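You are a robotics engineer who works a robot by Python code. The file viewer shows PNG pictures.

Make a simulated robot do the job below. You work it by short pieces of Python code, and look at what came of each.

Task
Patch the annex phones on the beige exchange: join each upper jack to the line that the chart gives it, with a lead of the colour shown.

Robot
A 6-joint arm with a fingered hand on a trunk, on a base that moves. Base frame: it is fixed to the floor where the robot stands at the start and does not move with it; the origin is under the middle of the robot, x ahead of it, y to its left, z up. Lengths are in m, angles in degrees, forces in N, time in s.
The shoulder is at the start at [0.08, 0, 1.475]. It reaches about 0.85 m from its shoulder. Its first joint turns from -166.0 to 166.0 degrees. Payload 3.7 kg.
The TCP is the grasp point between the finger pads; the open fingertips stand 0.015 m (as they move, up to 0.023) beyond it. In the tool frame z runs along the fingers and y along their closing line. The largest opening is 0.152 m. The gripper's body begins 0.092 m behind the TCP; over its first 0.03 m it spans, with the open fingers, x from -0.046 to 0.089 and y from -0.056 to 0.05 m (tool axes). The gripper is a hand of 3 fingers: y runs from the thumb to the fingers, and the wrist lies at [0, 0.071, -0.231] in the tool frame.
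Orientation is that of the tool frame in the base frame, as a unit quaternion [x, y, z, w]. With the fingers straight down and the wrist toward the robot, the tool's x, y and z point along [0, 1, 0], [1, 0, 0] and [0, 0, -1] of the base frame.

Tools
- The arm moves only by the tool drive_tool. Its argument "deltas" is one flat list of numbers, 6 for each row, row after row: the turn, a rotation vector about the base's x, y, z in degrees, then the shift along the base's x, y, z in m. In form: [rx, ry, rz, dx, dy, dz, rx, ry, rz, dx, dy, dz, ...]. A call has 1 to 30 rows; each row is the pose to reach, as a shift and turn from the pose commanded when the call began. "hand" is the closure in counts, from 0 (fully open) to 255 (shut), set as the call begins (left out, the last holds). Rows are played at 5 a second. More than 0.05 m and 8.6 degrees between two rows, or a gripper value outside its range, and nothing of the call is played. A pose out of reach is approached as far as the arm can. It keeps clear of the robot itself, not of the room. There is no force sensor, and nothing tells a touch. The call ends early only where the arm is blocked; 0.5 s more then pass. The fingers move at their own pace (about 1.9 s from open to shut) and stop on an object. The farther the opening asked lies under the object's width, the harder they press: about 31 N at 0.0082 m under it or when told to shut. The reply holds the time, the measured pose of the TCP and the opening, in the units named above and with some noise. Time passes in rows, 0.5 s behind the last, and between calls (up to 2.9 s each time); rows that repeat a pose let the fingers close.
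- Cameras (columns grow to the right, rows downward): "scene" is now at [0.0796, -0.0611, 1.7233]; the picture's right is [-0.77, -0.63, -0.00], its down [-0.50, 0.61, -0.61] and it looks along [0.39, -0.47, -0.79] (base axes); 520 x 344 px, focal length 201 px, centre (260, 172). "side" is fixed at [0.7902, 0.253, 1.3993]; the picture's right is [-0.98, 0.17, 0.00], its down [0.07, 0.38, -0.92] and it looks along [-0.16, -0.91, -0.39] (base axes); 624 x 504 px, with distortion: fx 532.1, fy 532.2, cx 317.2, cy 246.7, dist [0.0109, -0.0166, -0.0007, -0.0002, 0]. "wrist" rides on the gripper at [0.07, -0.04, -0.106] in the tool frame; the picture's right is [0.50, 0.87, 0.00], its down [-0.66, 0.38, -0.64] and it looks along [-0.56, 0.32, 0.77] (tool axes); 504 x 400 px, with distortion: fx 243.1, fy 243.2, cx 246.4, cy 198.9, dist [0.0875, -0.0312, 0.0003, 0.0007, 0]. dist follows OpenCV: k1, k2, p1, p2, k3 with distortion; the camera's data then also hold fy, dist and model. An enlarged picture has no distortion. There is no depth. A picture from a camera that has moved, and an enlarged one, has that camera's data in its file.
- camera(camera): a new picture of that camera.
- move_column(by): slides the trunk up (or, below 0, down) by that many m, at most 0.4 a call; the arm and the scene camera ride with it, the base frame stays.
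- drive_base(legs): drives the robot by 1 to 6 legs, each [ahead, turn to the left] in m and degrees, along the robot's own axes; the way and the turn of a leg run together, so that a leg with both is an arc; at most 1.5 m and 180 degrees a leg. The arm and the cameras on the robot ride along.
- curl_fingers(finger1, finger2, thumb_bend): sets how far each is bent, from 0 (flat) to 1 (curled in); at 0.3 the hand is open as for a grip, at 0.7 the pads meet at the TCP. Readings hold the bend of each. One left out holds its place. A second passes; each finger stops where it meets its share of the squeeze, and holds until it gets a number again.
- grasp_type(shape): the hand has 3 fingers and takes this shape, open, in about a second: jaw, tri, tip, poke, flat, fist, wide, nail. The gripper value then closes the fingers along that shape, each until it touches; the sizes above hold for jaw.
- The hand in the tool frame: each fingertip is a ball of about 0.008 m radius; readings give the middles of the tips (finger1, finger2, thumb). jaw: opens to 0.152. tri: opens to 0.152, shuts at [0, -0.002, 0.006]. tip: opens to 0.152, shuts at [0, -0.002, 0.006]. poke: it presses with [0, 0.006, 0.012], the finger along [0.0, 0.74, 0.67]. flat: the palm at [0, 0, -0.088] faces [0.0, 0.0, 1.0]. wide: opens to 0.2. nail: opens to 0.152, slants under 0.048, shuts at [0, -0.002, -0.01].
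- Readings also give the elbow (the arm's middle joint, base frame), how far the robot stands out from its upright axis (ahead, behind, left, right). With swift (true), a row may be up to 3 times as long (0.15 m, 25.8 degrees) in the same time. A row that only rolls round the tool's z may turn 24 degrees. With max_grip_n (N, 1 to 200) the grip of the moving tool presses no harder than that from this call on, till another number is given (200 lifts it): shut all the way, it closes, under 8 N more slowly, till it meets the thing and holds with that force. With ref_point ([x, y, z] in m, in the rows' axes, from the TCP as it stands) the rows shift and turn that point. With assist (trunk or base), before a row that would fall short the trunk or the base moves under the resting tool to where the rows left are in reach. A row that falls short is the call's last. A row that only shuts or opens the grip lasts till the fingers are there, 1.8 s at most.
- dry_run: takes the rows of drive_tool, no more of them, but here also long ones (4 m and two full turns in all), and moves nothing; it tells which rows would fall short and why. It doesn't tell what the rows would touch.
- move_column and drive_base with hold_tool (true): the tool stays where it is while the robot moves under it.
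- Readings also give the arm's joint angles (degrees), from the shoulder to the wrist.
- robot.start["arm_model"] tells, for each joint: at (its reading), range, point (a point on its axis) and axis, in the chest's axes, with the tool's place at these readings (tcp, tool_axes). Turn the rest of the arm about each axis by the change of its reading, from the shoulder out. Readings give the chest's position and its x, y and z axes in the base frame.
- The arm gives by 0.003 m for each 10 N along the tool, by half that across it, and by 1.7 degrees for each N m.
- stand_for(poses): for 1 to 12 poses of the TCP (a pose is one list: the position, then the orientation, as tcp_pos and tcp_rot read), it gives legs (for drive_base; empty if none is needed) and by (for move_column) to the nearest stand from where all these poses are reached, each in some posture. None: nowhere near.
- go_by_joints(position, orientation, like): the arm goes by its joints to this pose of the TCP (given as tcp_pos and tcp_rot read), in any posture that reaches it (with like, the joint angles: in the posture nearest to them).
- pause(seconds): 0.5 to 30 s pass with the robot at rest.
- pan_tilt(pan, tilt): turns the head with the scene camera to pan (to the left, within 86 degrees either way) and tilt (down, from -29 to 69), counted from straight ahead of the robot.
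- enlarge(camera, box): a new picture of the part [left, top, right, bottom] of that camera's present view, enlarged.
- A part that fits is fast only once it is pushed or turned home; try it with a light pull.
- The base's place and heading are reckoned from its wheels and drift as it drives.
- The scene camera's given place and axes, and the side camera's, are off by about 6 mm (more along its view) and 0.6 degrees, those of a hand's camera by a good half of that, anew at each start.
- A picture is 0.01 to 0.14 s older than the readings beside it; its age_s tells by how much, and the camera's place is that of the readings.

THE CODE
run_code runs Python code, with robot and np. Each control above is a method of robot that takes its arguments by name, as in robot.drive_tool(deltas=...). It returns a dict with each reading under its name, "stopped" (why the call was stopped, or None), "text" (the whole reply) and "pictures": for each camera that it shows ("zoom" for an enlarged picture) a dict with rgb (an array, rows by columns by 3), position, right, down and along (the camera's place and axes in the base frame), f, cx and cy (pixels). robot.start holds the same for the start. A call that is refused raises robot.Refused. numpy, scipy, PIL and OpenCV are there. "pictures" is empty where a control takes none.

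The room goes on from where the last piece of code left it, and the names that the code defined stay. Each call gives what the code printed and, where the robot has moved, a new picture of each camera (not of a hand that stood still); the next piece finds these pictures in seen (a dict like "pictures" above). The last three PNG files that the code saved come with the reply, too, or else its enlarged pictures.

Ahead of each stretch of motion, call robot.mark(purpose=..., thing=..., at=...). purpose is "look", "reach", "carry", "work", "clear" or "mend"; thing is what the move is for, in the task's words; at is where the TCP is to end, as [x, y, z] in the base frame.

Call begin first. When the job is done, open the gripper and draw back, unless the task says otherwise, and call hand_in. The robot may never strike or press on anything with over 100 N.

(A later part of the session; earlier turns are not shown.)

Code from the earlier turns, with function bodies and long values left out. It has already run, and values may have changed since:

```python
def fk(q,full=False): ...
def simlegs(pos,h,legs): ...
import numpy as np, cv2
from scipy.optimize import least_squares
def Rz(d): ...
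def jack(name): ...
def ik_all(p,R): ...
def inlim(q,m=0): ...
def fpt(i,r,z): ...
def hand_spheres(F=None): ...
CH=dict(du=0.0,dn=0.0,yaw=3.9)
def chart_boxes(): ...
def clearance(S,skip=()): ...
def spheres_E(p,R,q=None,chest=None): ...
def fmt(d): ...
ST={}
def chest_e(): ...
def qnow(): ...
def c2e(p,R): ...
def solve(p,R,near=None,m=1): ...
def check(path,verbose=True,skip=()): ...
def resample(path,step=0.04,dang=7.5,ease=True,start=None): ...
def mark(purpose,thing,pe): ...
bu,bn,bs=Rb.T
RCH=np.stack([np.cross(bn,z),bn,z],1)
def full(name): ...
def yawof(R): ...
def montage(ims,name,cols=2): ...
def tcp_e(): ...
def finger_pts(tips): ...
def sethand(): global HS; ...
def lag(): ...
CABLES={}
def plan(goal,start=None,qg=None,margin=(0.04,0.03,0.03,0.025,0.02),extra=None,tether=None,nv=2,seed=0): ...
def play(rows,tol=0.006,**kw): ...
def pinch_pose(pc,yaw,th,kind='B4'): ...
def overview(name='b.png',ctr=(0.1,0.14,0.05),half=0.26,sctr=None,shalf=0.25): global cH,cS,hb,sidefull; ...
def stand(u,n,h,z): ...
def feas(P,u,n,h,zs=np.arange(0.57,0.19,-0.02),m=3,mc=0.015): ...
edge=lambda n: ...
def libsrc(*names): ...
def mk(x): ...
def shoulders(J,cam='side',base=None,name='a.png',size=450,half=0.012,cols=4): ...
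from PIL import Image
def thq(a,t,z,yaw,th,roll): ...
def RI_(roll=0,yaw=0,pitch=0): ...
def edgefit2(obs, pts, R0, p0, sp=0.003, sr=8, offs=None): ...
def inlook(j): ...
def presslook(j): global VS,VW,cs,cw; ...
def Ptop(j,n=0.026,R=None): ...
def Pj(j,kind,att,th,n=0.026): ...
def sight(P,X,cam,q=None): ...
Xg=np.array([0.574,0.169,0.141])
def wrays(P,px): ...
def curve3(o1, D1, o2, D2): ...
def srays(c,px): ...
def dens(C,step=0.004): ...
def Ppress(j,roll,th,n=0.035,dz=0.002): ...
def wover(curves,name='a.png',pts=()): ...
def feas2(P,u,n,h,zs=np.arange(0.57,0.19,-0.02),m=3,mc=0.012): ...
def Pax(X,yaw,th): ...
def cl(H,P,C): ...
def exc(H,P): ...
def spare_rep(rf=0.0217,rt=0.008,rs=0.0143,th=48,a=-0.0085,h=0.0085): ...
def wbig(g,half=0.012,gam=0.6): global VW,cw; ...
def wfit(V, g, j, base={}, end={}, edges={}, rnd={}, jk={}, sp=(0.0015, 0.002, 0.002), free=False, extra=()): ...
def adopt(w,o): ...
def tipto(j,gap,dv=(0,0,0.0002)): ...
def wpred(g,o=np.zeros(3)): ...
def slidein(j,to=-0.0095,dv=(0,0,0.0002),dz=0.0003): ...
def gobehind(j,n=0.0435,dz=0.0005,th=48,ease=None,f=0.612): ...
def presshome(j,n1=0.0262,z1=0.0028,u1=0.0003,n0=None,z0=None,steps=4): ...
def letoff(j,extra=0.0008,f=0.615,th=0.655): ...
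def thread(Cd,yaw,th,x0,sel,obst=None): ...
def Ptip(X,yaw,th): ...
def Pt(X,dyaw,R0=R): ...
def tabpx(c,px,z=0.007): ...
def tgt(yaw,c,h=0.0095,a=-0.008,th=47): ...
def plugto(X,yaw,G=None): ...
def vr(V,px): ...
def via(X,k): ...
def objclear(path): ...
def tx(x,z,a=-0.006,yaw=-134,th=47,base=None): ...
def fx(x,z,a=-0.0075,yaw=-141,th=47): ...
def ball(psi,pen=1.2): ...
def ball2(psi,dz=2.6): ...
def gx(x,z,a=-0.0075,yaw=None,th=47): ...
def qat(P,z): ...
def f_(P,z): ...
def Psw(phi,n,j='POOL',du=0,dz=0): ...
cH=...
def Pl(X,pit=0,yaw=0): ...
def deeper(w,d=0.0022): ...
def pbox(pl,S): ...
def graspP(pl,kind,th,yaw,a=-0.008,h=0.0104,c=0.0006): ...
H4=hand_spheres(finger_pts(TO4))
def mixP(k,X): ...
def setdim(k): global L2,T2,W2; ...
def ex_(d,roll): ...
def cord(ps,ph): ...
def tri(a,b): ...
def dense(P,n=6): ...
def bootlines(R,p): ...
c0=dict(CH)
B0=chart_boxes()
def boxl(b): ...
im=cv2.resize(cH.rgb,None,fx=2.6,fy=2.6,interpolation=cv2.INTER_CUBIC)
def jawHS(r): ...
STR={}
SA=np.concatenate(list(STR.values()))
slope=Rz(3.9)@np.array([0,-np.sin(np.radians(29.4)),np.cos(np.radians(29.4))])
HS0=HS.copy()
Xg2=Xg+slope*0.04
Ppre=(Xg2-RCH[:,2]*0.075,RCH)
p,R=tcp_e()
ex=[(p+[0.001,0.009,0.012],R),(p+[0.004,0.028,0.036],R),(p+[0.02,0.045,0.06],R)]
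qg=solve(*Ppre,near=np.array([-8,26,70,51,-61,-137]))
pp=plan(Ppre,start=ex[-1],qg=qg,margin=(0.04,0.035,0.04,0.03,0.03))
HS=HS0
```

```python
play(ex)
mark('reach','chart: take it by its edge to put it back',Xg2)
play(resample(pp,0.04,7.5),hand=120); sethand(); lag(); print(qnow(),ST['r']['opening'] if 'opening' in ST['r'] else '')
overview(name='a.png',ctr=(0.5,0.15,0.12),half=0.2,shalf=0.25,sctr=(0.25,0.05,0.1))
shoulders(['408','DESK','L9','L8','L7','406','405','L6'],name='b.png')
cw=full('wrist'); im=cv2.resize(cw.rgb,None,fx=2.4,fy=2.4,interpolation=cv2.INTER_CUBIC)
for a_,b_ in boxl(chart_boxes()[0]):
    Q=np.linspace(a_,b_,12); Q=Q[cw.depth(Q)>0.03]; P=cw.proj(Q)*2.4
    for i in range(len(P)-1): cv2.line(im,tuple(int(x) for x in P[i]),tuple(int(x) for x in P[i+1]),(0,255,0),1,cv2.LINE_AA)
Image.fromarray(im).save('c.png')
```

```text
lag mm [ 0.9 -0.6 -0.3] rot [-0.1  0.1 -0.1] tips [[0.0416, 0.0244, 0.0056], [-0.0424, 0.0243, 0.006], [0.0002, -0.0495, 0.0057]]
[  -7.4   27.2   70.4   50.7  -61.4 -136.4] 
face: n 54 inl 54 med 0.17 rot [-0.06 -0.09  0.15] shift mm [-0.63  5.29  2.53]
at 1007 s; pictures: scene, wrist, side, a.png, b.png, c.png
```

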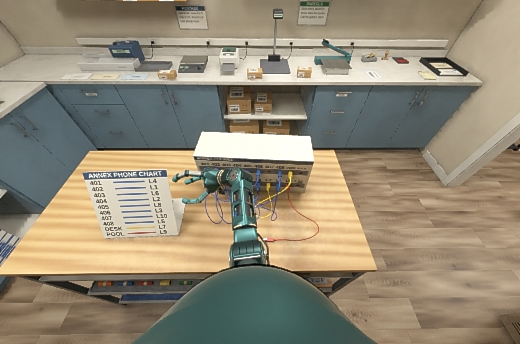

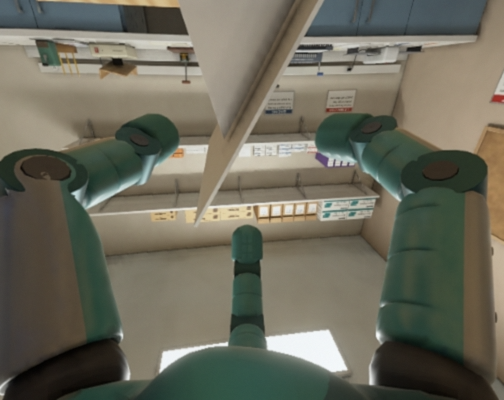

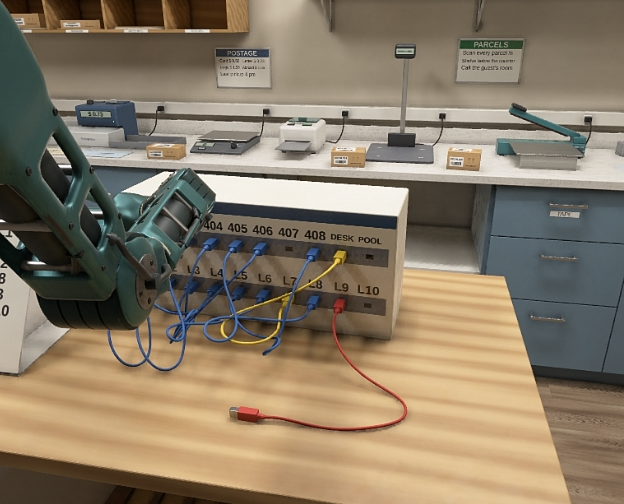

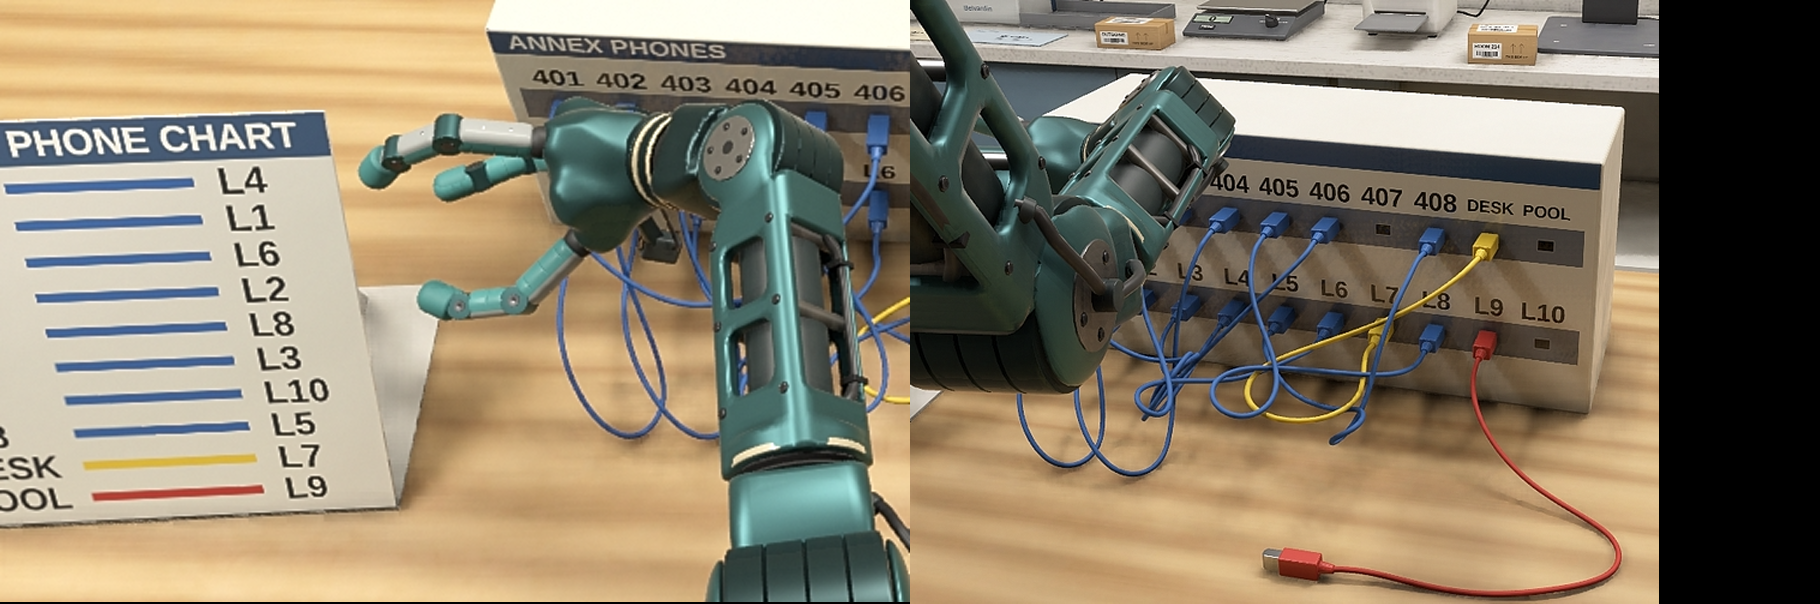

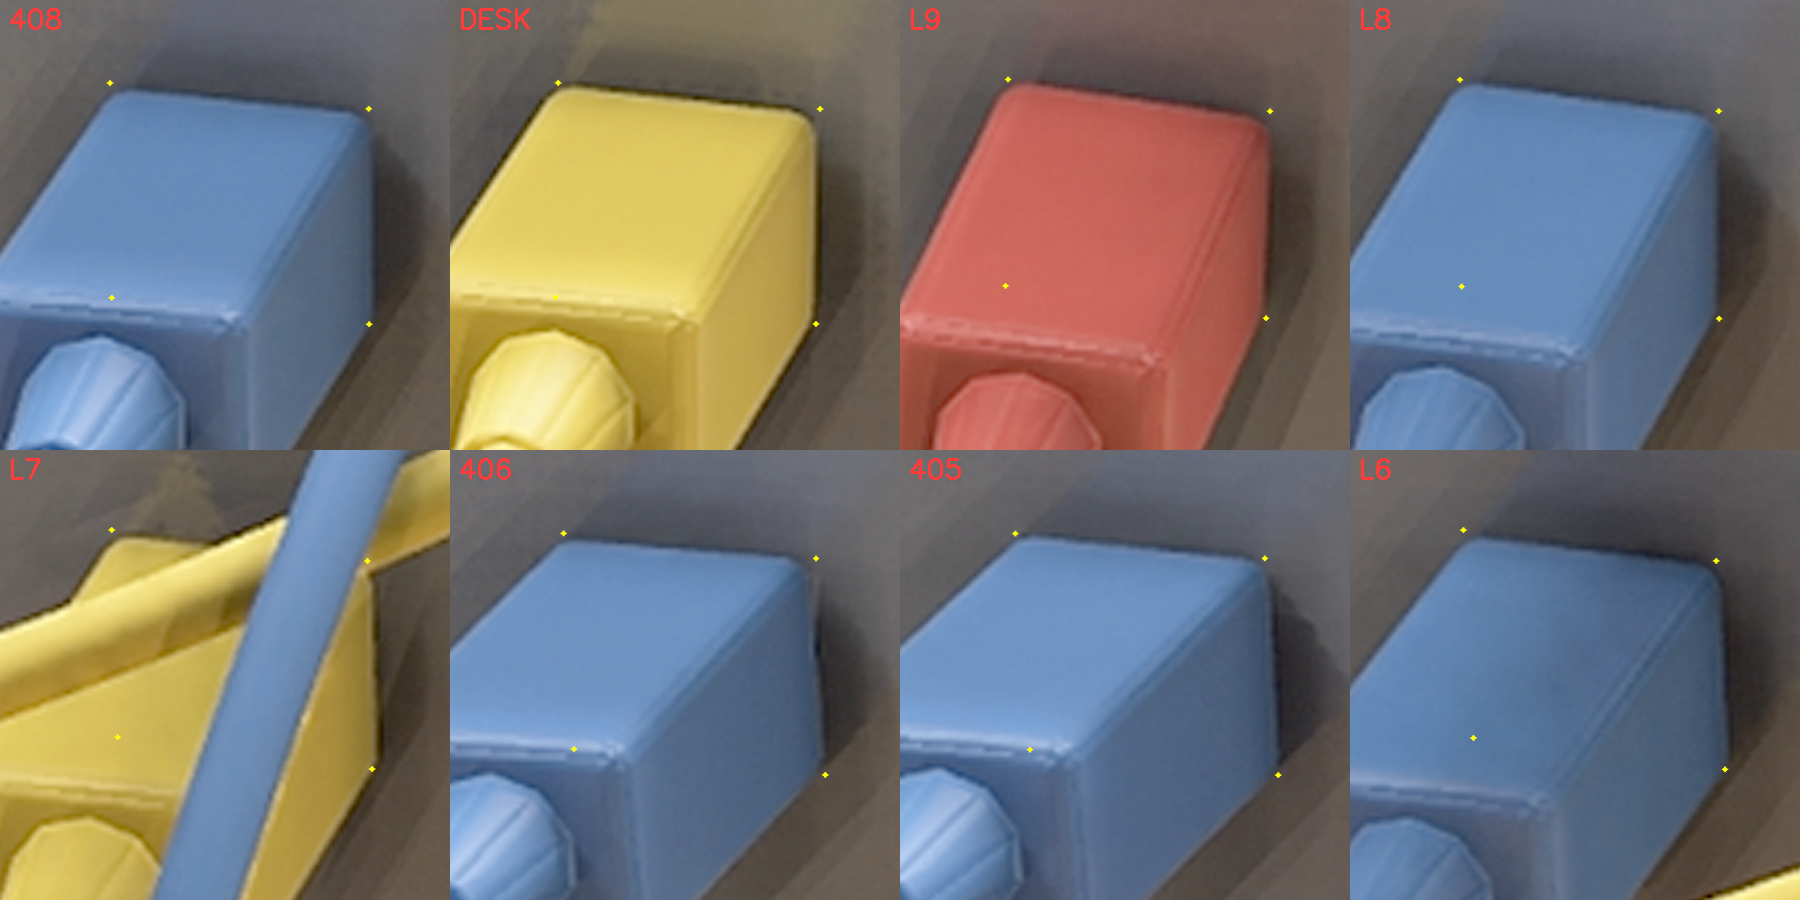

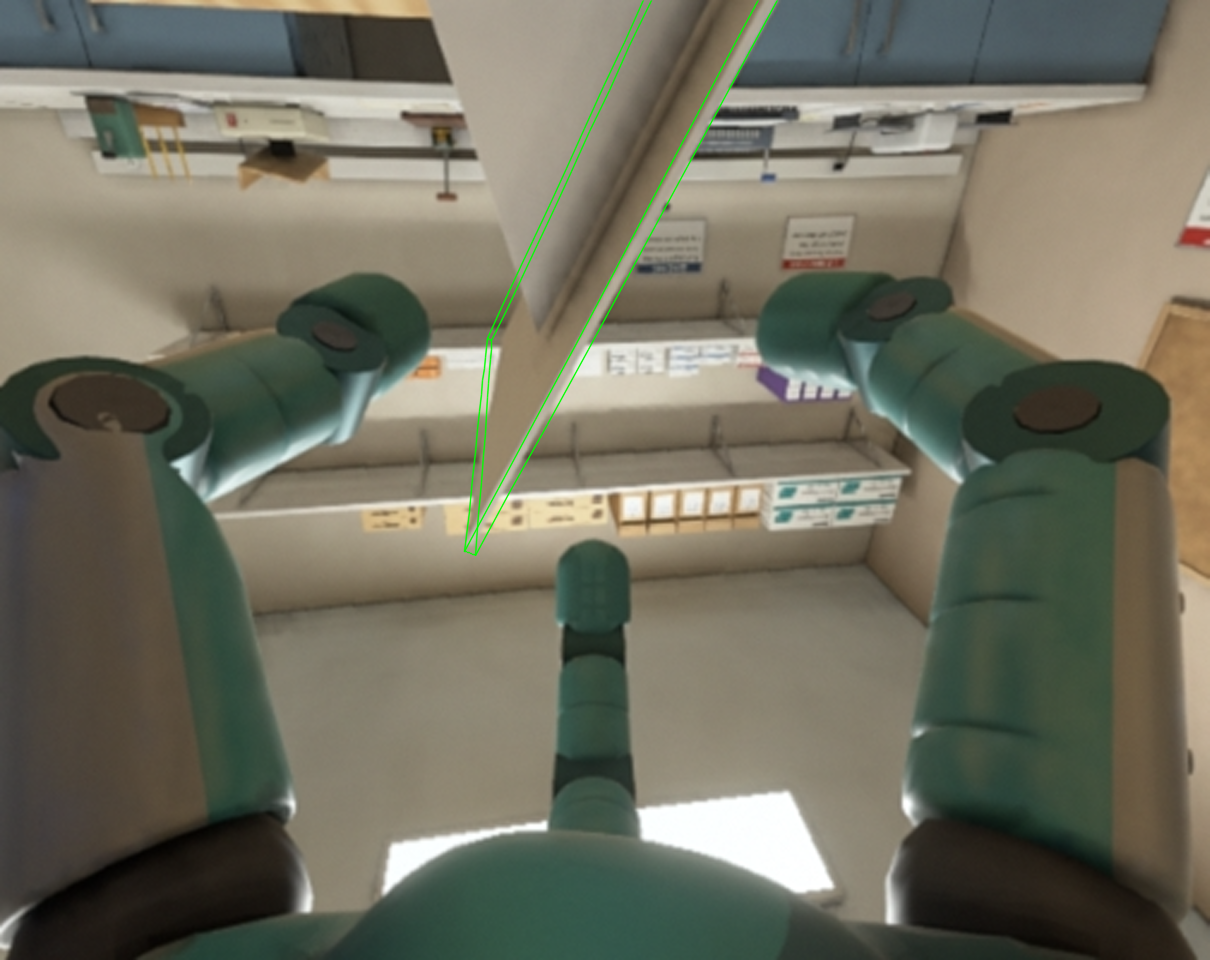

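```python
rows=[(Xg2-RCH[:,2]*d,RCH) for d in(0.05,0.025,0.008,0)]
assert check(rows)[0]
play(rows,hand=170)
r=play([(Xg2,RCH)],hand=255,max_grip_n=15); sethand(); lag(); print(r['text'][:400])
```

```text
ok qmin [ -17.   27.   65.   48.  -58. -135.] qmax [ -10.   28.   69.   50.  -52. -133.] end [ -17.   28.   65.   48.  -52. -133.] jump 3.3 {'table': 104, 'exch': 63, 'chart': 15, 'plugs': 35}
lag mm [-0.4 -0.2 -0.7] rot [-0.1  0.3 -0.1] tips [[0.0083, 0.0043, 0.0073], [-0.0124, 0.0071, 0.0045], [0.0003, -0.0118, 0.0074]]
time_s: 1010.2
tcp_pos: [1.0748, -0.5553, 1.0792]
tcp_rot: [0.311, 0.72, 0.074, 0.616]
gripper_width: 0.0046
shape: jaw
bend: [0.68, 0.67, 0.69]
fingertips: [[0.0083, 0.0043, 0.0073], [-0.0124, 0.0071, 0.0045], [0.0003, -0.0118, 0.0074]]
joint angles: [-16.6, 28.1, 0.0, 65.2, 47.8, -51.6, -133.0]
elbow: [0.9192, -0.1729, 1.1874]
joints allow a turn about the tool's z of: [80.0, -20.0]
trunk travel
at 1010 s; pictures: scene, wrist, side
```

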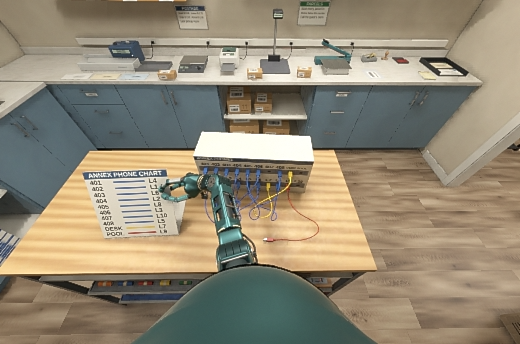

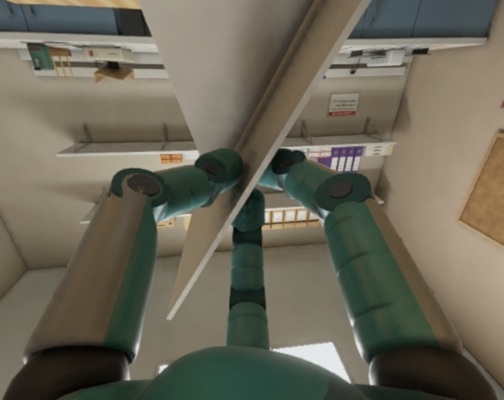

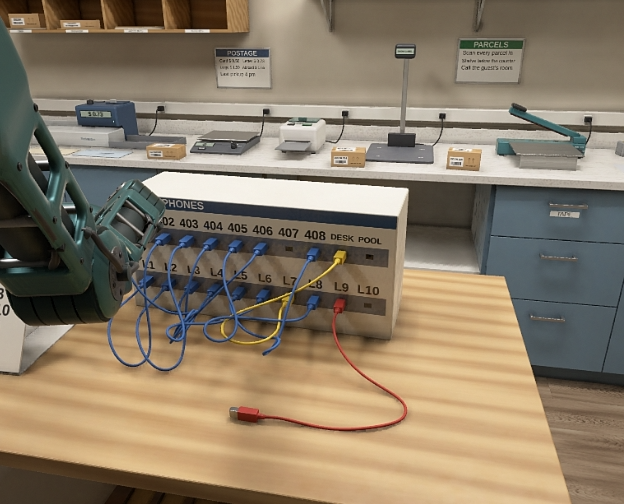

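```python
print(tri((1060,468),(637,437)).round(3),tri((1140,474),(715,437)).round(3),tri((1022,420),(563,360)).round(3))
shoulders(['402','403','404','L2','L3','L4','L5','L1'],name='b.png')
mark('carry','chart back to its place',Xg2+[-0.149,-0.002,0])
X0=Xg2+[0,0,0.002]; d=np.array([-0.110,-0.003,0])
rows=[(X0+d*s,RCH) for s in(0,0.08,0.22,0.4,0.6,0.78,0.92,1)]
assert check(rows)[0]
play(rows); lag(); CH.update(du=0.171-0.110,dn=0.009)
overview(name='a.png',ctr=(0.5,0.15,0.10),half=0.24,shalf=0.2,sctr=(0.42,0.15,0.08))
```

```text
[0.389 0.184 0.002 0.001] [ 0.33   0.175 -0.001  0.009] [0.459 0.127 0.001 0.007]
ok qmin [ -17.   24.   66.   48.  -65. -140.] qmax [  -3.   28.   73.   53.  -52. -133.] end [  -3.   24.   73.   53.  -65. -140.] jump 2.8 {'table': 106, 'exch': 80, 'chart': -4, 'plugs': 50}
lag mm [ 0.8 -0.5 -1.7] rot [-0.1 -0.1  0.1] tips [[0.0064, 0.0029, 0.005], [-0.0066, 0.0045, 0.0027], [0.0002, -0.0104, 0.0073]]
face: n 53 inl 53 med 0.2 rot [-0.05 -0.09  0.15] shift mm [-0.59  5.27  2.71]
at 1012 s; pictures: scene, wrist, side, b.png, a.png
```

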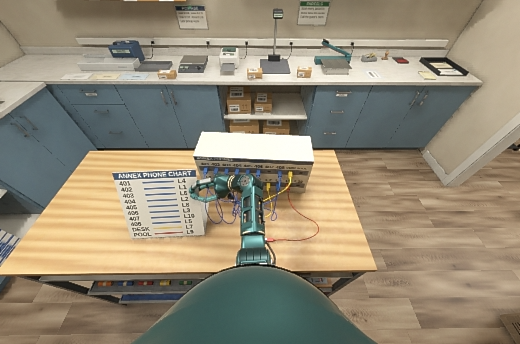

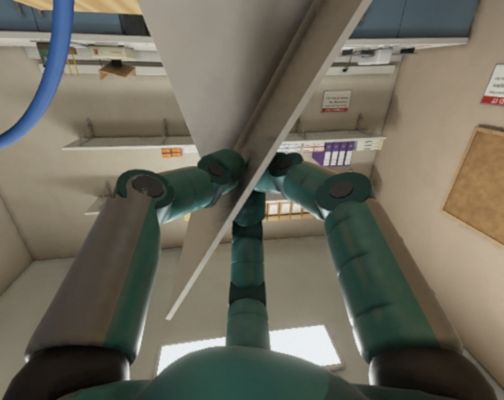

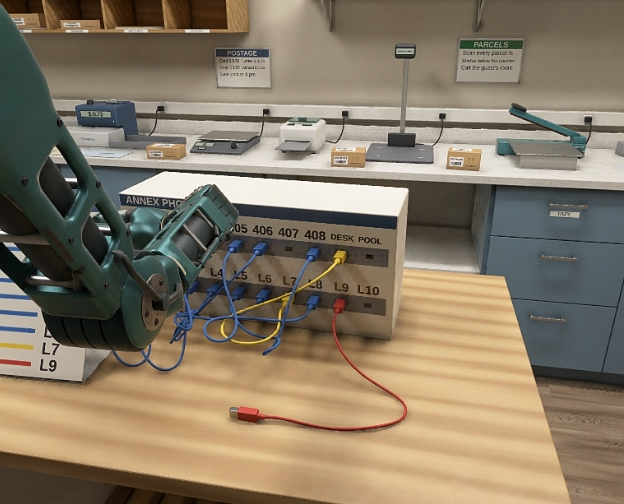

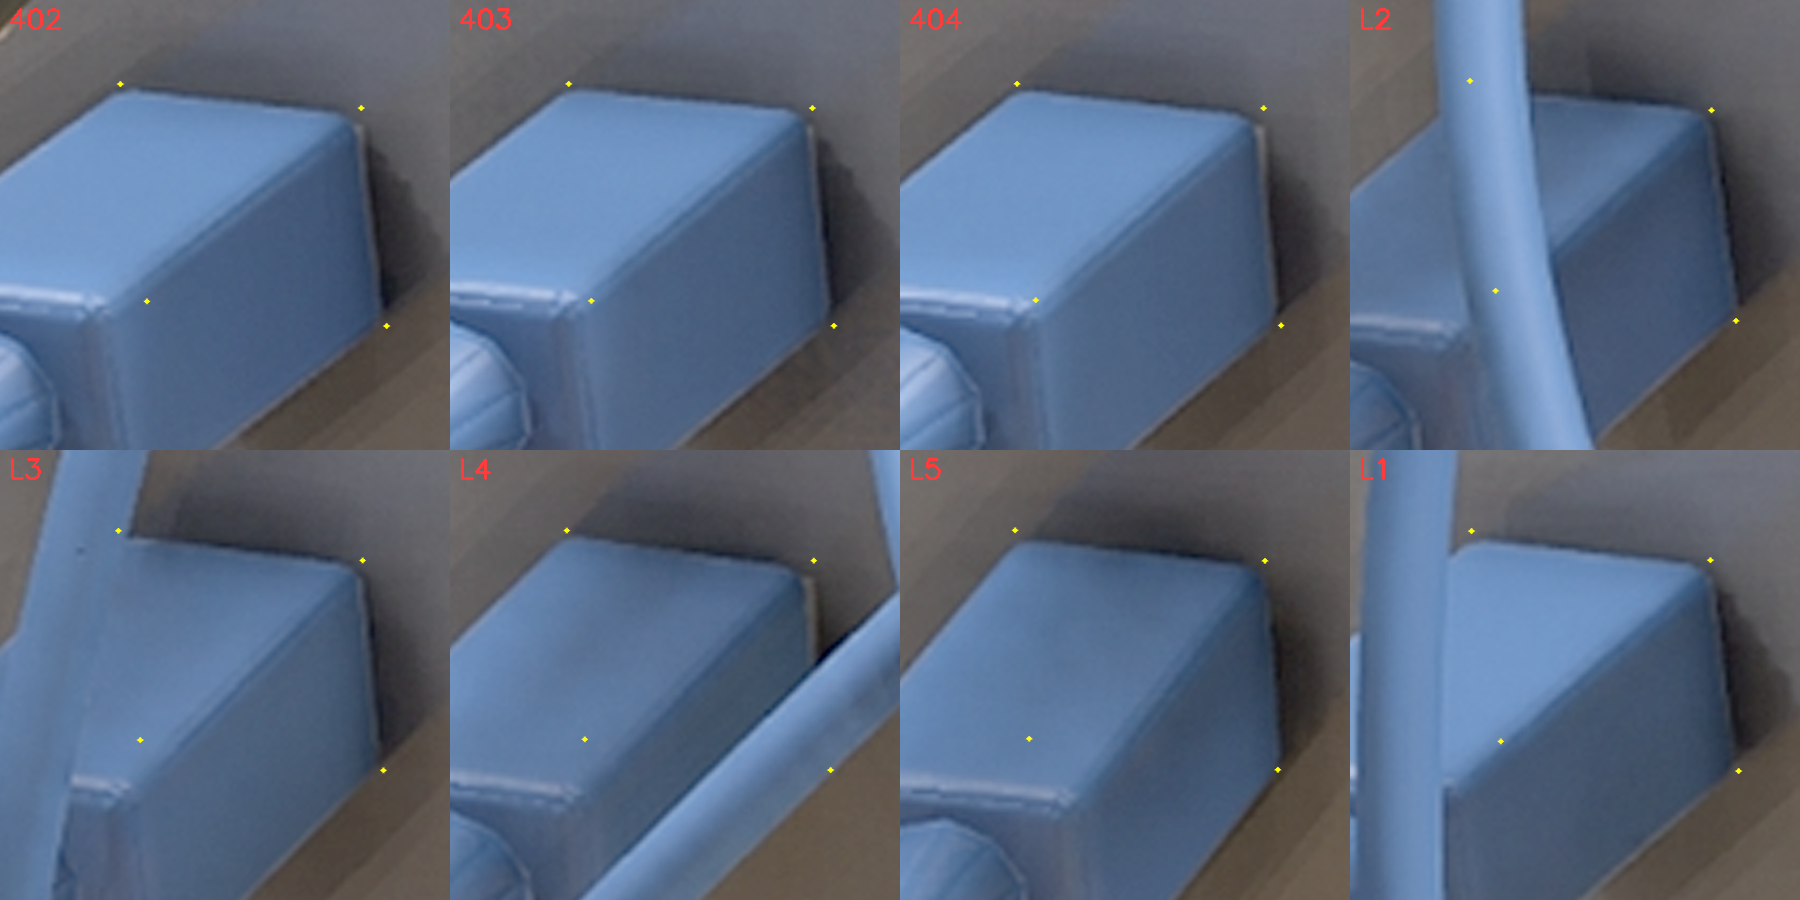

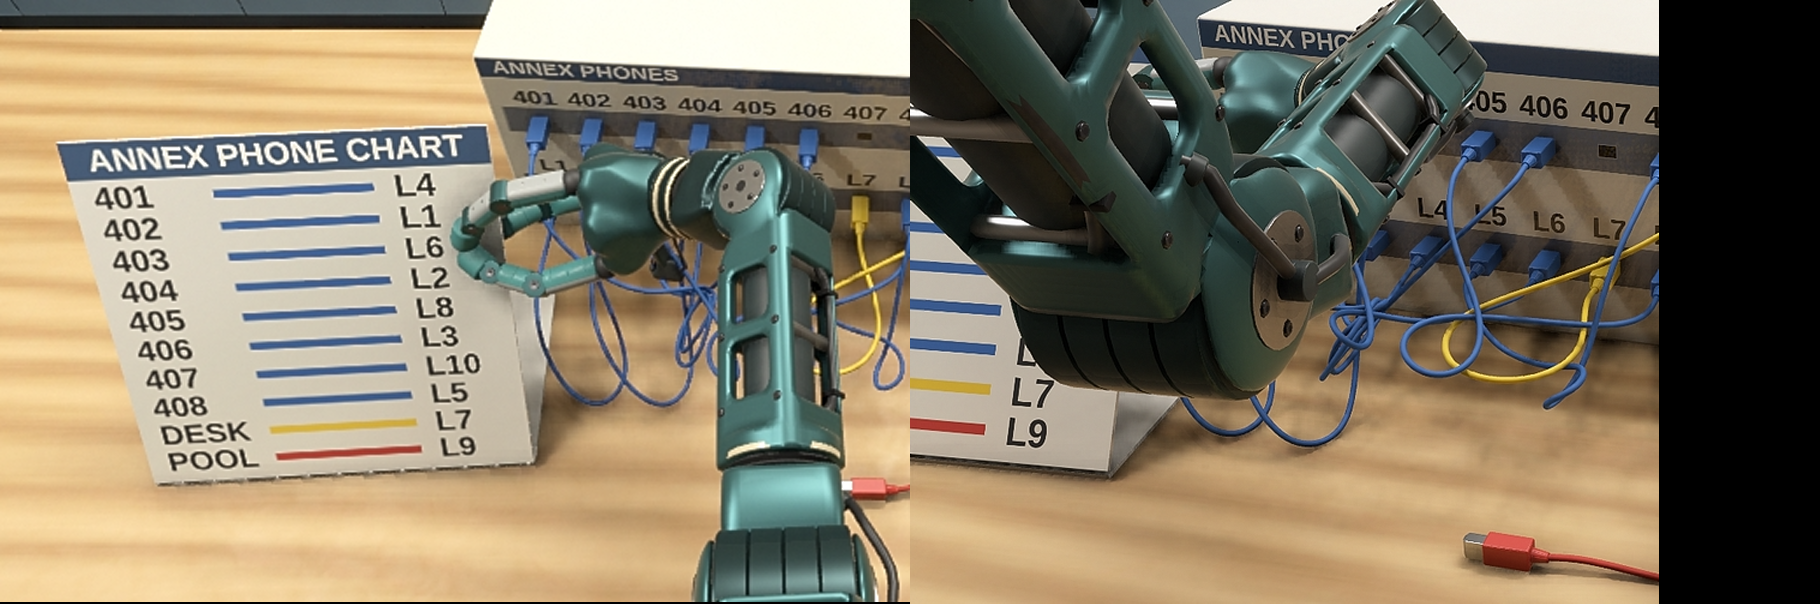

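```python
p,R=tcp_e(); X1=p+[0,0,-0.002]; d=np.array([-0.036,-0.001,0])
rows=[(X1+d*s,RCH) for s in(0.1,0.4,0.75,1)]
assert check(rows)[0]
play(rows); lag(); CH.update(du=0.025,dn=0.008)
mark('clear','chart',tcp_e()[0]-RCH[:,2]*0.06+[0,0.02,0.1])
play([tcp_e()],hand=185,max_grip_n=200); sethand(); print(ST['r']['fingertips'])
overview(name='a.png',ctr=(0.5,0.15,0.10),half=0.24,shalf=0.2,sctr=(0.42,0.15,0.08))
im=cv2.resize(cH.rgb,None,fx=2.6,fy=2.6,interpolation=cv2.INTER_CUBIC)
for BB,col in((B0[:2],(255,0,255)),(chart_boxes()[:2],(0,255,0))):
    for b in BB:
        for a_,b_ in boxl(b):
            P=cH.proj(np.array([a_,b_]))*2.6; cv2.line(im,tuple(int(x) for x in P[0]),tuple(int(x) for x in P[1]),col,1,cv2.LINE_AA)
Image.fromarray(im).save('b.png')
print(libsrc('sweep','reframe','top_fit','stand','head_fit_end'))
```

```text
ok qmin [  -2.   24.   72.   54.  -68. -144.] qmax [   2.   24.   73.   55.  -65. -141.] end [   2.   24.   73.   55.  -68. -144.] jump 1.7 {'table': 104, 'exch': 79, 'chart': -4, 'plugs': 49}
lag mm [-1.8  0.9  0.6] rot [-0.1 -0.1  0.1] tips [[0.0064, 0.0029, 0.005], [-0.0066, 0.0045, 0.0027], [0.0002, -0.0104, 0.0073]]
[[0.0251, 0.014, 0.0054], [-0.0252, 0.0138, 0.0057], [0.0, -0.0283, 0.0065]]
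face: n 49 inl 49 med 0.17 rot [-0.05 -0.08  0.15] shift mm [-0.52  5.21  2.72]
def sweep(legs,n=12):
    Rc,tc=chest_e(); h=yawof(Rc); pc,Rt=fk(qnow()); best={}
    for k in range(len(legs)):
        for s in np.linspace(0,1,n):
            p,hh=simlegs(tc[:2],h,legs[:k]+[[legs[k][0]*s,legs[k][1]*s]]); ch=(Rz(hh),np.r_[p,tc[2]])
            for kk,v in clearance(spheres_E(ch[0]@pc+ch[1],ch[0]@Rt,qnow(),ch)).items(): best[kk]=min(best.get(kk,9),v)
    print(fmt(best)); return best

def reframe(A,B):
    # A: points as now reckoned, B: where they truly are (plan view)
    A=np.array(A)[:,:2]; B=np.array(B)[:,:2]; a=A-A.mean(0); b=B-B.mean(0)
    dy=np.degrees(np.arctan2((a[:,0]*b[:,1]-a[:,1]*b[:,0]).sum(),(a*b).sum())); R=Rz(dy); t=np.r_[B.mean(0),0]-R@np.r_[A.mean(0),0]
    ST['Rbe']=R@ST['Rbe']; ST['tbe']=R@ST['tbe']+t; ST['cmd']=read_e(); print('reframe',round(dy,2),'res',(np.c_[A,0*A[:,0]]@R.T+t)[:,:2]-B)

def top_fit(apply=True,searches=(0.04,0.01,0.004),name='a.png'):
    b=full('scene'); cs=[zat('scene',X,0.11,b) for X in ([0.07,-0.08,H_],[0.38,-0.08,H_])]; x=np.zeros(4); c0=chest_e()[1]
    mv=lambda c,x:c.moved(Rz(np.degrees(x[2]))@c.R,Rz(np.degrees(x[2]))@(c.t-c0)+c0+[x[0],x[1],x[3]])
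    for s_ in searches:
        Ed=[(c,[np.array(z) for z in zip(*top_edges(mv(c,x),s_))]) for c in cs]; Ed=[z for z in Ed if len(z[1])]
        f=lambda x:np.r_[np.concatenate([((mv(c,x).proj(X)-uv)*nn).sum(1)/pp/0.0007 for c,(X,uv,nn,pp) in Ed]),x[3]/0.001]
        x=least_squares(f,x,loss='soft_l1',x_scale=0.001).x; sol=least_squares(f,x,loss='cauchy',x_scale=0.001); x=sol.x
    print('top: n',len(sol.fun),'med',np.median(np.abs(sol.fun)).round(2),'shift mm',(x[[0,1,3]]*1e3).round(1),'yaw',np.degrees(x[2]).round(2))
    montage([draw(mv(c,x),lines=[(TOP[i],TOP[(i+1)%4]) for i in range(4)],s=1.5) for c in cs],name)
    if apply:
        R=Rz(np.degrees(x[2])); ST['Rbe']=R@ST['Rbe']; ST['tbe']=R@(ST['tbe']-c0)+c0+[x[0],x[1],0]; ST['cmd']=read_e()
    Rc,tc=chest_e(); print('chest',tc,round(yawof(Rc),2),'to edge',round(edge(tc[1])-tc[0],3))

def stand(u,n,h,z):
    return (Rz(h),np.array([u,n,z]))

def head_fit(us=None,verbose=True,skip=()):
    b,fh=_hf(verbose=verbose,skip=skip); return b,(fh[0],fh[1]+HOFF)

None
at 1015 s; pictures: scene, wrist, side, a.png, b.png
```

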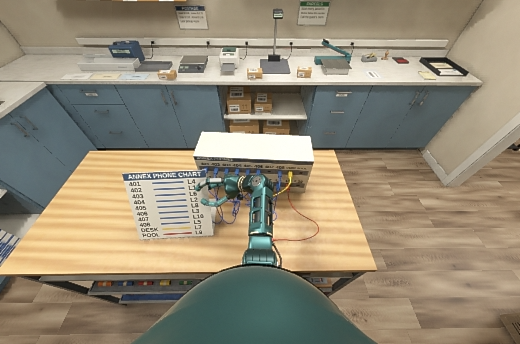

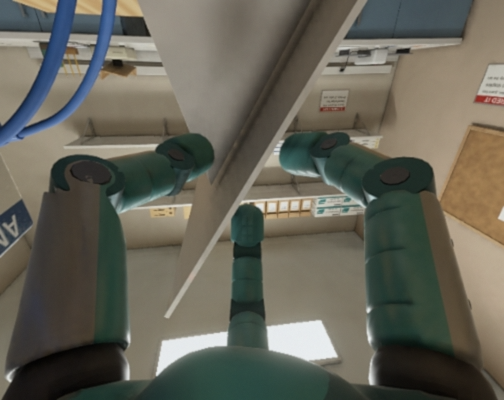

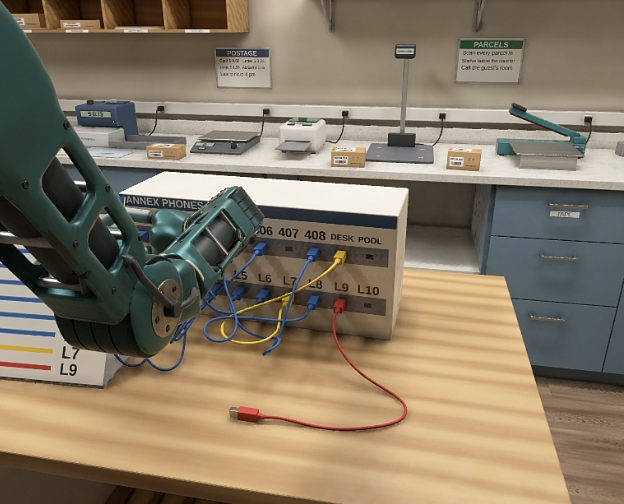

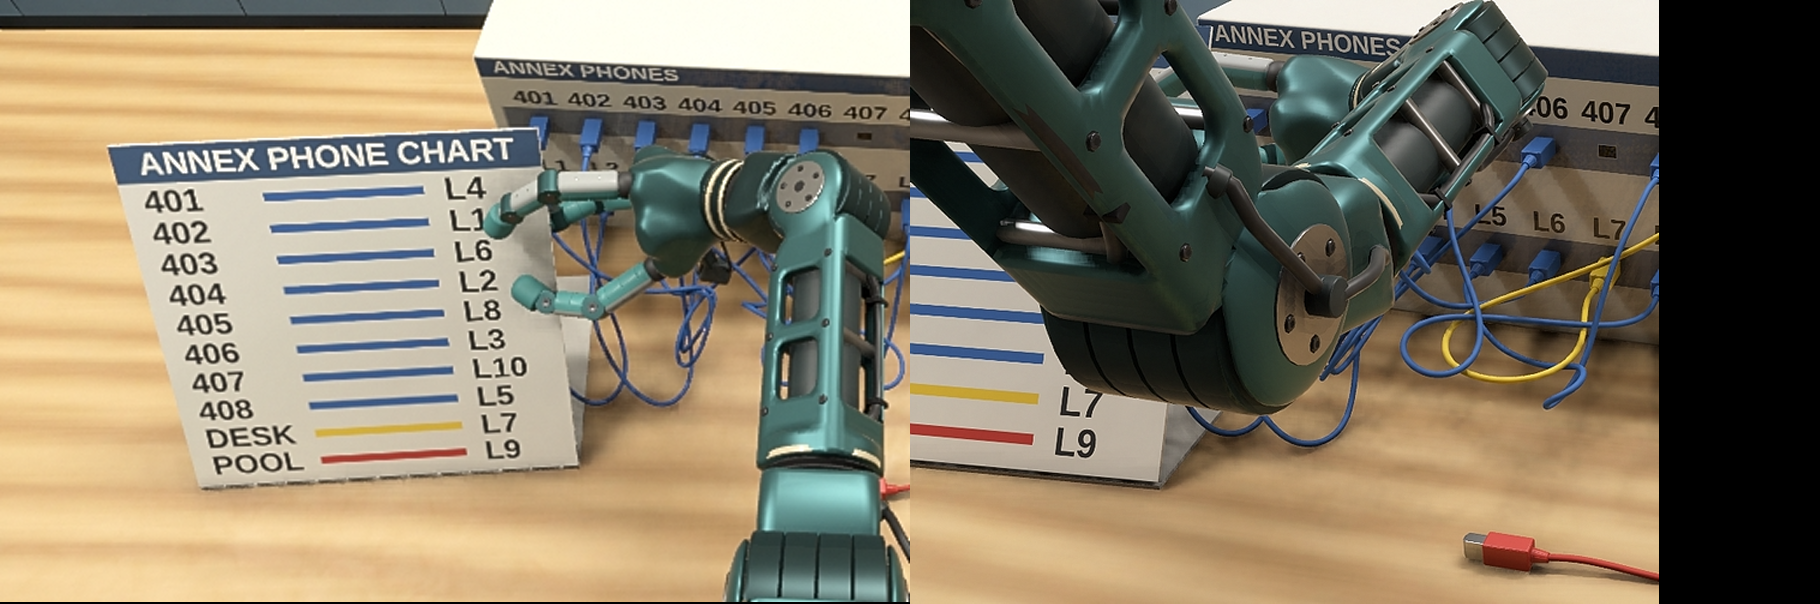

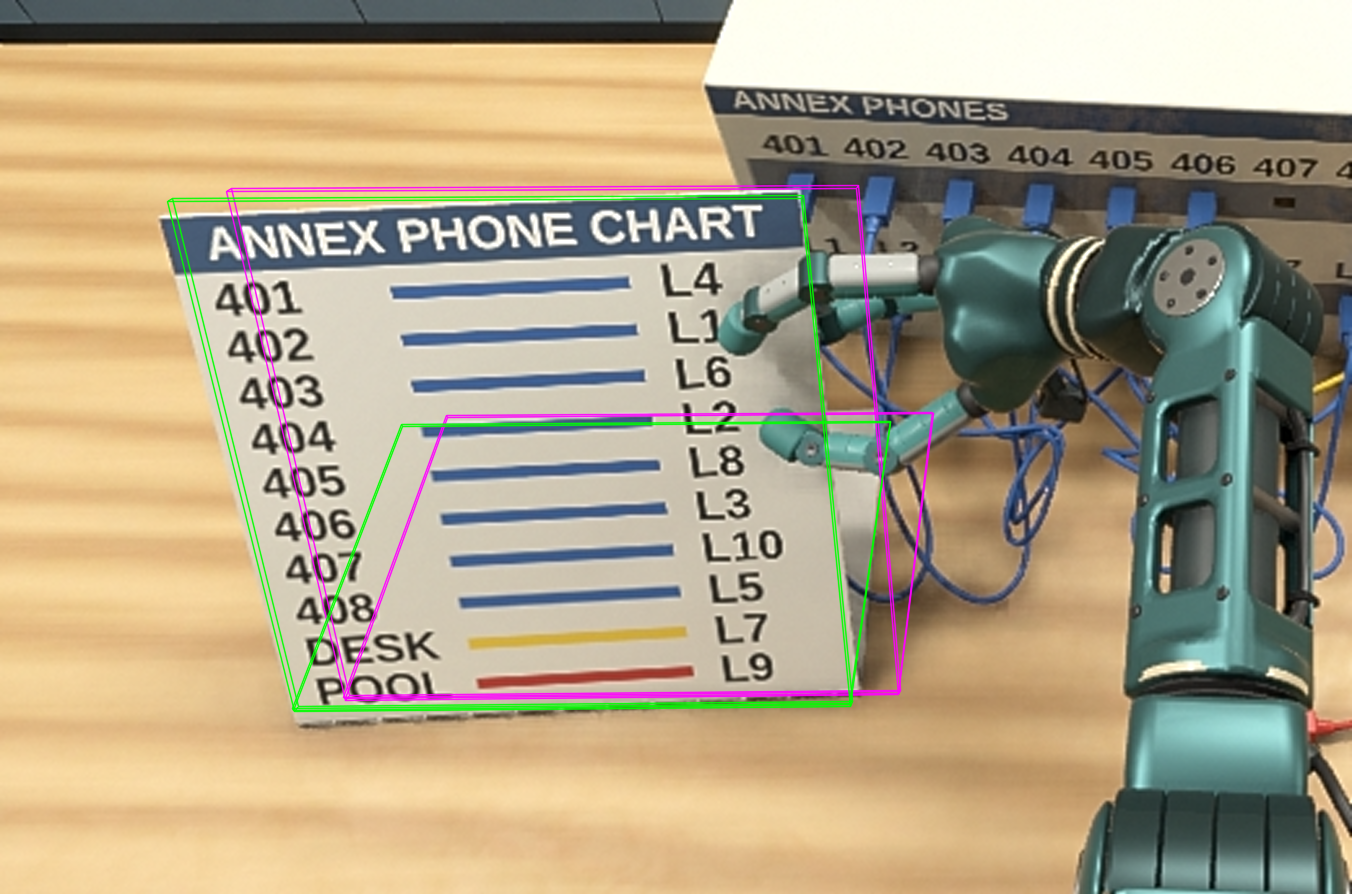

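```python
CH.update(du=0.022,dn=0.003,yaw=6.2)
s0=robot.start['pictures']['side']['rgb']; s1=full('side').rgb
montage([cv2.resize(s0[200:420,0:260],None,fx=3,fy=3,interpolation=cv2.INTER_CUBIC),cv2.resize(s1[200:420,0:260],None,fx=3,fy=3,interpolation=cv2.INTER_CUBIC)],'a.png')
HSj=HS; HS=H4
zs=np.arange(0.57,0.19,-0.03)
def Prev(X,yaw,th,kind='B4'): return pinch_pose([X[0],X[1],0.0105],yaw,th,kind)
T_={'H1':Prev((0.296,-0.256),0,48),'H1b':Prev((0.296,-0.256),0,48,'B3'),'H2':Prev((0.291,-0.217),0,48),'H2b':Prev((0.291,-0.217),0,48,'B3'),'L10':Pj('L10','B4','side',48),'POOLs':Pj('POOL','B4','side',48),
    '407t4':Pj('407','B4','top',48),'407t3':Pj('407','B3','top',48),'Pt3':Pj('POOL','B3','top',48),'R1':Prev((0.155,0.246),0,48)}
print(list(T_))
for k,P in T_.items(): print(k,fmt(clearance(spheres_E(*P))))
for n in(-0.24,-0.17,-0.10,-0.04):
    for h in(4,):
        u=edge(n)-0.297
        print(n,h,round(u,3),[feas(P,u,n,h,zs,m=2) for P in T_.values()])
HS=HSj
```

```text
['H1', 'H1b', 'H2', 'H2b', 'L10', 'POOLs', '407t4', '407t3', 'Pt3', 'R1']
H1 {'table': 1, 'exch': 44, 'chart': 306, 'plugs': 202}
H1b {'table': 2, 'exch': -9, 'chart': 294, 'plugs': 152}
H2 {'table': 1, 'exch': 5, 'chart': 274, 'plugs': 163}
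H2b {'table': 2, 'exch': -48, 'chart': 270, 'plugs': 114}
L10 {'table': 9, 'exch': 3, 'chart': 370, 'plugs': 31}
POOLs {'table': 99, 'exch': 3, 'chart': 373, 'plugs': 31}
407t4 {'table': 142, 'exch': 3, 'chart': 185, 'plugs': -1}
407t3 {'table': 145, 'exch': -6, 'chart': 130, 'plugs': 5}
Pt3 {'table': 145, 'exch': -6, 'chart': 267, 'plugs': 5}
R1 {'table': 1, 'exch': 193, 'chart': 224, 'plugs': 158}
-0.24 4 -0.504 ['21-39', '21-36', '  .  ', '21-39', '36-45', '30-54', '  .  ', '  .  ', '24-45', '  .  ']
-0.17 4 -0.509 ['  .  ', '21-30', '  .  ', '30-36', '39-51', '33-57', '  .  ', '  .  ', '36-57', '  .  ']
-0.1 4 -0.514 ['  .  ', '  .  ', '  .  ', '  .  ', '39-54', '36-57', '  .  ', '  .  ', '39-57', '24-36']
-0.04 4 -0.518 ['  .  ', '  .  ', '  .  ', '  .  ', '39-57', '36-57', '  .  ', '  .  ', '42-57', '30-45']
at 1015 s; pictures: a.png
```

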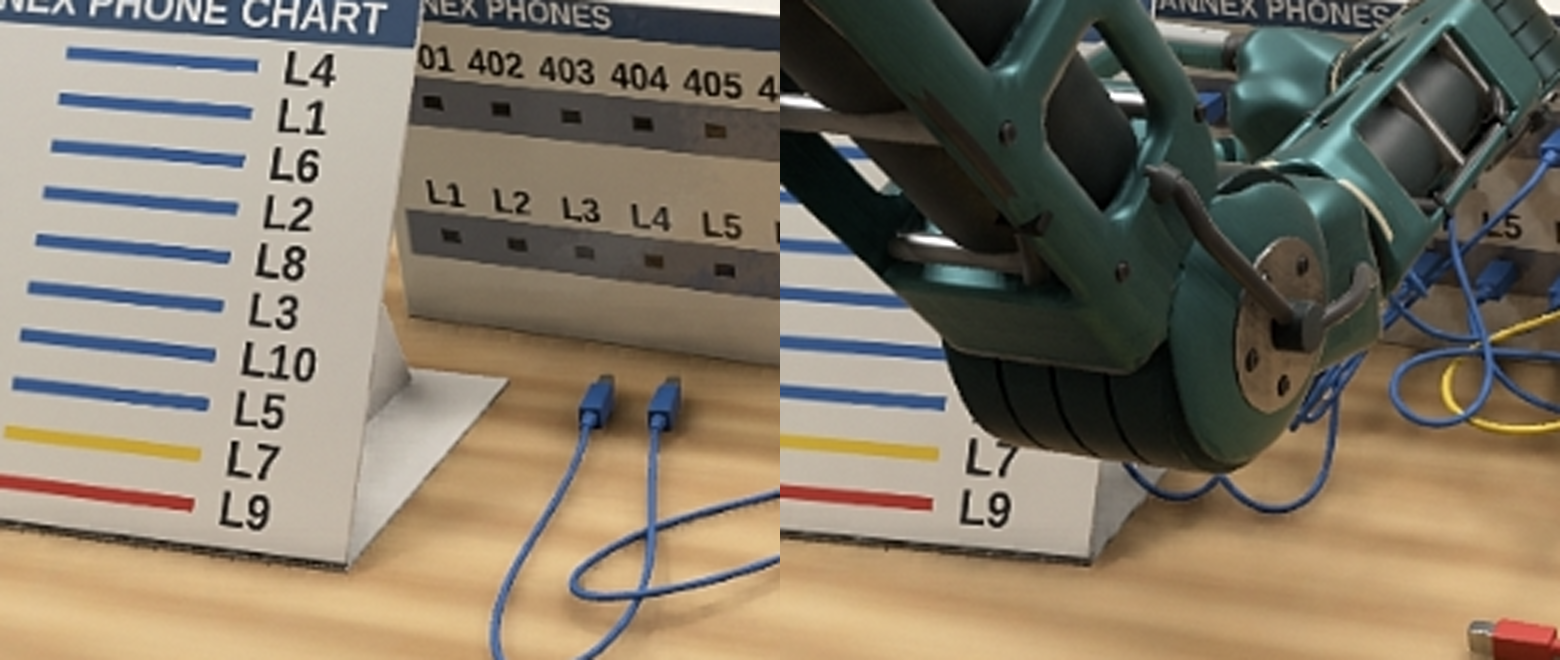

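```python
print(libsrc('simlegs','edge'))
HS=H4
def qs(P,u,n,h,z):
    Rc,tc=stand(u,n,h,z); return [q.round().tolist() for q in ik_all(Rc.T@(P[0]-tc),Rc.T@P[1]) if inlim(q,0)]
for n in(-0.28,-0.25,-0.22):
    u=edge(n)-0.297; print('stand',round(u,3),n)
    print('  H1',[feas(Prev((0.296,-0.256),y,th),u,n,4,zs,m=2) for th in(40,48) for y in(-10,0,10)],'H2@0.2',[feas(Prev((0.19,-0.24),y,48),u,n,4,zs,m=2) for y in(-30,-15,0,15)])
    print('  L10',feas(T_['L10'],u,n,4,np.arange(0.57,0.19,-0.01),m=2),'POOLs',feas(T_['POOLs'],u,n,4,np.arange(0.57,0.19,-0.01),m=2))
    for X in((-0.12,-0.15),(-0.1,-0.05),(-0.13,0.05)):
        print('  ',X,[(y,feas(Prev(X,y,48),u,n,4,zs,m=2)) for y in(-90,-60,-30,0,30,60,90,120,150,180,210)])
u=edge(-0.25)-0.297
print(qs(T_['H1'],u,-0.25,4,0.36),qs(T_['L10'],u,-0.25,4,0.40),qs(T_['POOLs'],u,-0.25,4,0.42))
HS=HSj
```

```text
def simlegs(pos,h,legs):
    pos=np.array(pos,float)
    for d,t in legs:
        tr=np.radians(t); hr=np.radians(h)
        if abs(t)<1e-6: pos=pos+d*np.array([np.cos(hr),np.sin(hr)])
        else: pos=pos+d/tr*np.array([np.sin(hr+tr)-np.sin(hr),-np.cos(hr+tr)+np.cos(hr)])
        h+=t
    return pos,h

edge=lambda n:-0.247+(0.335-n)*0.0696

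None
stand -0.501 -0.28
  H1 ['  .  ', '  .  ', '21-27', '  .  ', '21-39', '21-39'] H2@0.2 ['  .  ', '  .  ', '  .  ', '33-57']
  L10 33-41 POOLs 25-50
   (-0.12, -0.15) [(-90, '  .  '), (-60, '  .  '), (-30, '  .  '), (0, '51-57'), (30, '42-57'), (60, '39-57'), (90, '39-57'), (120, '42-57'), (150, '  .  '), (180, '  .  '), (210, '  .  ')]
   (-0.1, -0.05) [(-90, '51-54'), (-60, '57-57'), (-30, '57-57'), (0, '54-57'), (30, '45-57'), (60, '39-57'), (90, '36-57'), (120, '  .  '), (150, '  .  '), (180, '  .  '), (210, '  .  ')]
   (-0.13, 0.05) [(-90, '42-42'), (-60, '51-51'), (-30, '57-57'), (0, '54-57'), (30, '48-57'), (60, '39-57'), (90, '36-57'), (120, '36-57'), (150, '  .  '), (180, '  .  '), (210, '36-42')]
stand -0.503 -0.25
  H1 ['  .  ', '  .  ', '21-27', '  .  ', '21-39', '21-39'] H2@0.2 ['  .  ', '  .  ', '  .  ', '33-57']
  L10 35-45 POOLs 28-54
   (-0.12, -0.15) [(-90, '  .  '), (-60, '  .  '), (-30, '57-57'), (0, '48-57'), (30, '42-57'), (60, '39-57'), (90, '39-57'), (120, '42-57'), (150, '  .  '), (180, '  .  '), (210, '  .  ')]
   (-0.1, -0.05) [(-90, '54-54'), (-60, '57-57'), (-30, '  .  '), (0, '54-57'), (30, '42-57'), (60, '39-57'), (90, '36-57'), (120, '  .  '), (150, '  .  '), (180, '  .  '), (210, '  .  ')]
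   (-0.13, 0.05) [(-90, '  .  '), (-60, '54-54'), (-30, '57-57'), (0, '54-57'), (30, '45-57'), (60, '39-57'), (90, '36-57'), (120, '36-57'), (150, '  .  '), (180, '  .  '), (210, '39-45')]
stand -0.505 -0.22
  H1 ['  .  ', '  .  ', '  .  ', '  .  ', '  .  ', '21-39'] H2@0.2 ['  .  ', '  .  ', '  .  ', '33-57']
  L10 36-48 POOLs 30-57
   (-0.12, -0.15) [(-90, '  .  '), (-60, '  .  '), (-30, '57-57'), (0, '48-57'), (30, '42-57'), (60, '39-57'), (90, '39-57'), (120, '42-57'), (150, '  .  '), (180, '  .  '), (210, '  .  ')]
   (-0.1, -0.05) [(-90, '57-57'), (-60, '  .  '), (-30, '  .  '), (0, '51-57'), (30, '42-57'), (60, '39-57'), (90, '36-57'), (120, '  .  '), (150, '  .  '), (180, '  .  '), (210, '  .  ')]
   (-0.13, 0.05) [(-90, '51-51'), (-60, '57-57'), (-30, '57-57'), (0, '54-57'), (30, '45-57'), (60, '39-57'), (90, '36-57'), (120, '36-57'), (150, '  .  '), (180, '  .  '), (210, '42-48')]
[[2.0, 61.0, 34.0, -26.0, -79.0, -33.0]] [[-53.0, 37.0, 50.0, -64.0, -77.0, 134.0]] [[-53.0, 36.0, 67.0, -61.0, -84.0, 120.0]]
at 1015 s; pictures: none, as the robot has not moved
```

```python
p,R=tcp_e(); ex=[(p-RCH[:,2]*0.025+[0,0.002,0.002],R),(p-RCH[:,2]*0.052+[0,0.006,0.008],R)]
qt=np.array([5,20,116,-18,-92,-40.]); Pt=c2e(*fk(qt)); print(Pt[0],Pt[1][:,2])
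CABLES['S']=SA
pp=plan(Pt,start=ex[-1],qg=qt,margin=(0.04,0.04,0.04,0.03,0.03)); ok,b=check(ex+pp); CABLES.pop('S')
Rc,tc=chest_e(); h0=yawof(Rc); print(tc,h0)
def mklegs(x): return [[-0.15,0],[0,-90],[x[0],0],[0.743,90.6],[x[1],0],[0.126,4-(h0+0.6)]]
f=lambda x:simlegs(tc[:2],h0,mklegs(x))[0]-[-0.615,-0.268]
x=least_squares(f,[0.48,0.47]).x; legs=mklegs(x); print(legs,[np.round(simlegs(tc[:2],h0,legs[:k+1])[0],3) for k in range(6)])
```

```text
[0.1675 0.0279 0.3076] [ 0.1208 -0.955  -0.271 ]
plan len 0.27 clear(table,exch,chart,plugs,cables) [124.  40.  19.  43.   6.] mid [157.  40.  53.  48.  40.] tcp lo [0.17 0.03 0.2 ] hi [0.38 0.14 0.31]
ok qmin [   5.   20.   73.  -18.  -92. -144.] qmax [ 14.  25. 116.  56. -72. -40.] end [  5.  20. 116. -18. -92. -40.] jump 4.0 {'table': 112, 'exch': 40, 'chart': 11, 'plugs': 40}
[0.1927 0.6754 0.5672] -86.81595178380707
[[-0.15, 0], [0, -90], [np.float64(0.4753183067024482), 0], [0.743, 90.6], [np.float64(0.4930890103418921), 0], [0.126, np.float64(90.21595178380707)]] [array([0.184, 0.825]), array([0.184, 0.825]), array([-0.29 ,  0.799]), array([-0.733,  0.299]), array([-0.7  , -0.193]), array([-0.615, -0.268])]
at 1015 s; pictures: none, as the robot has not moved
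```

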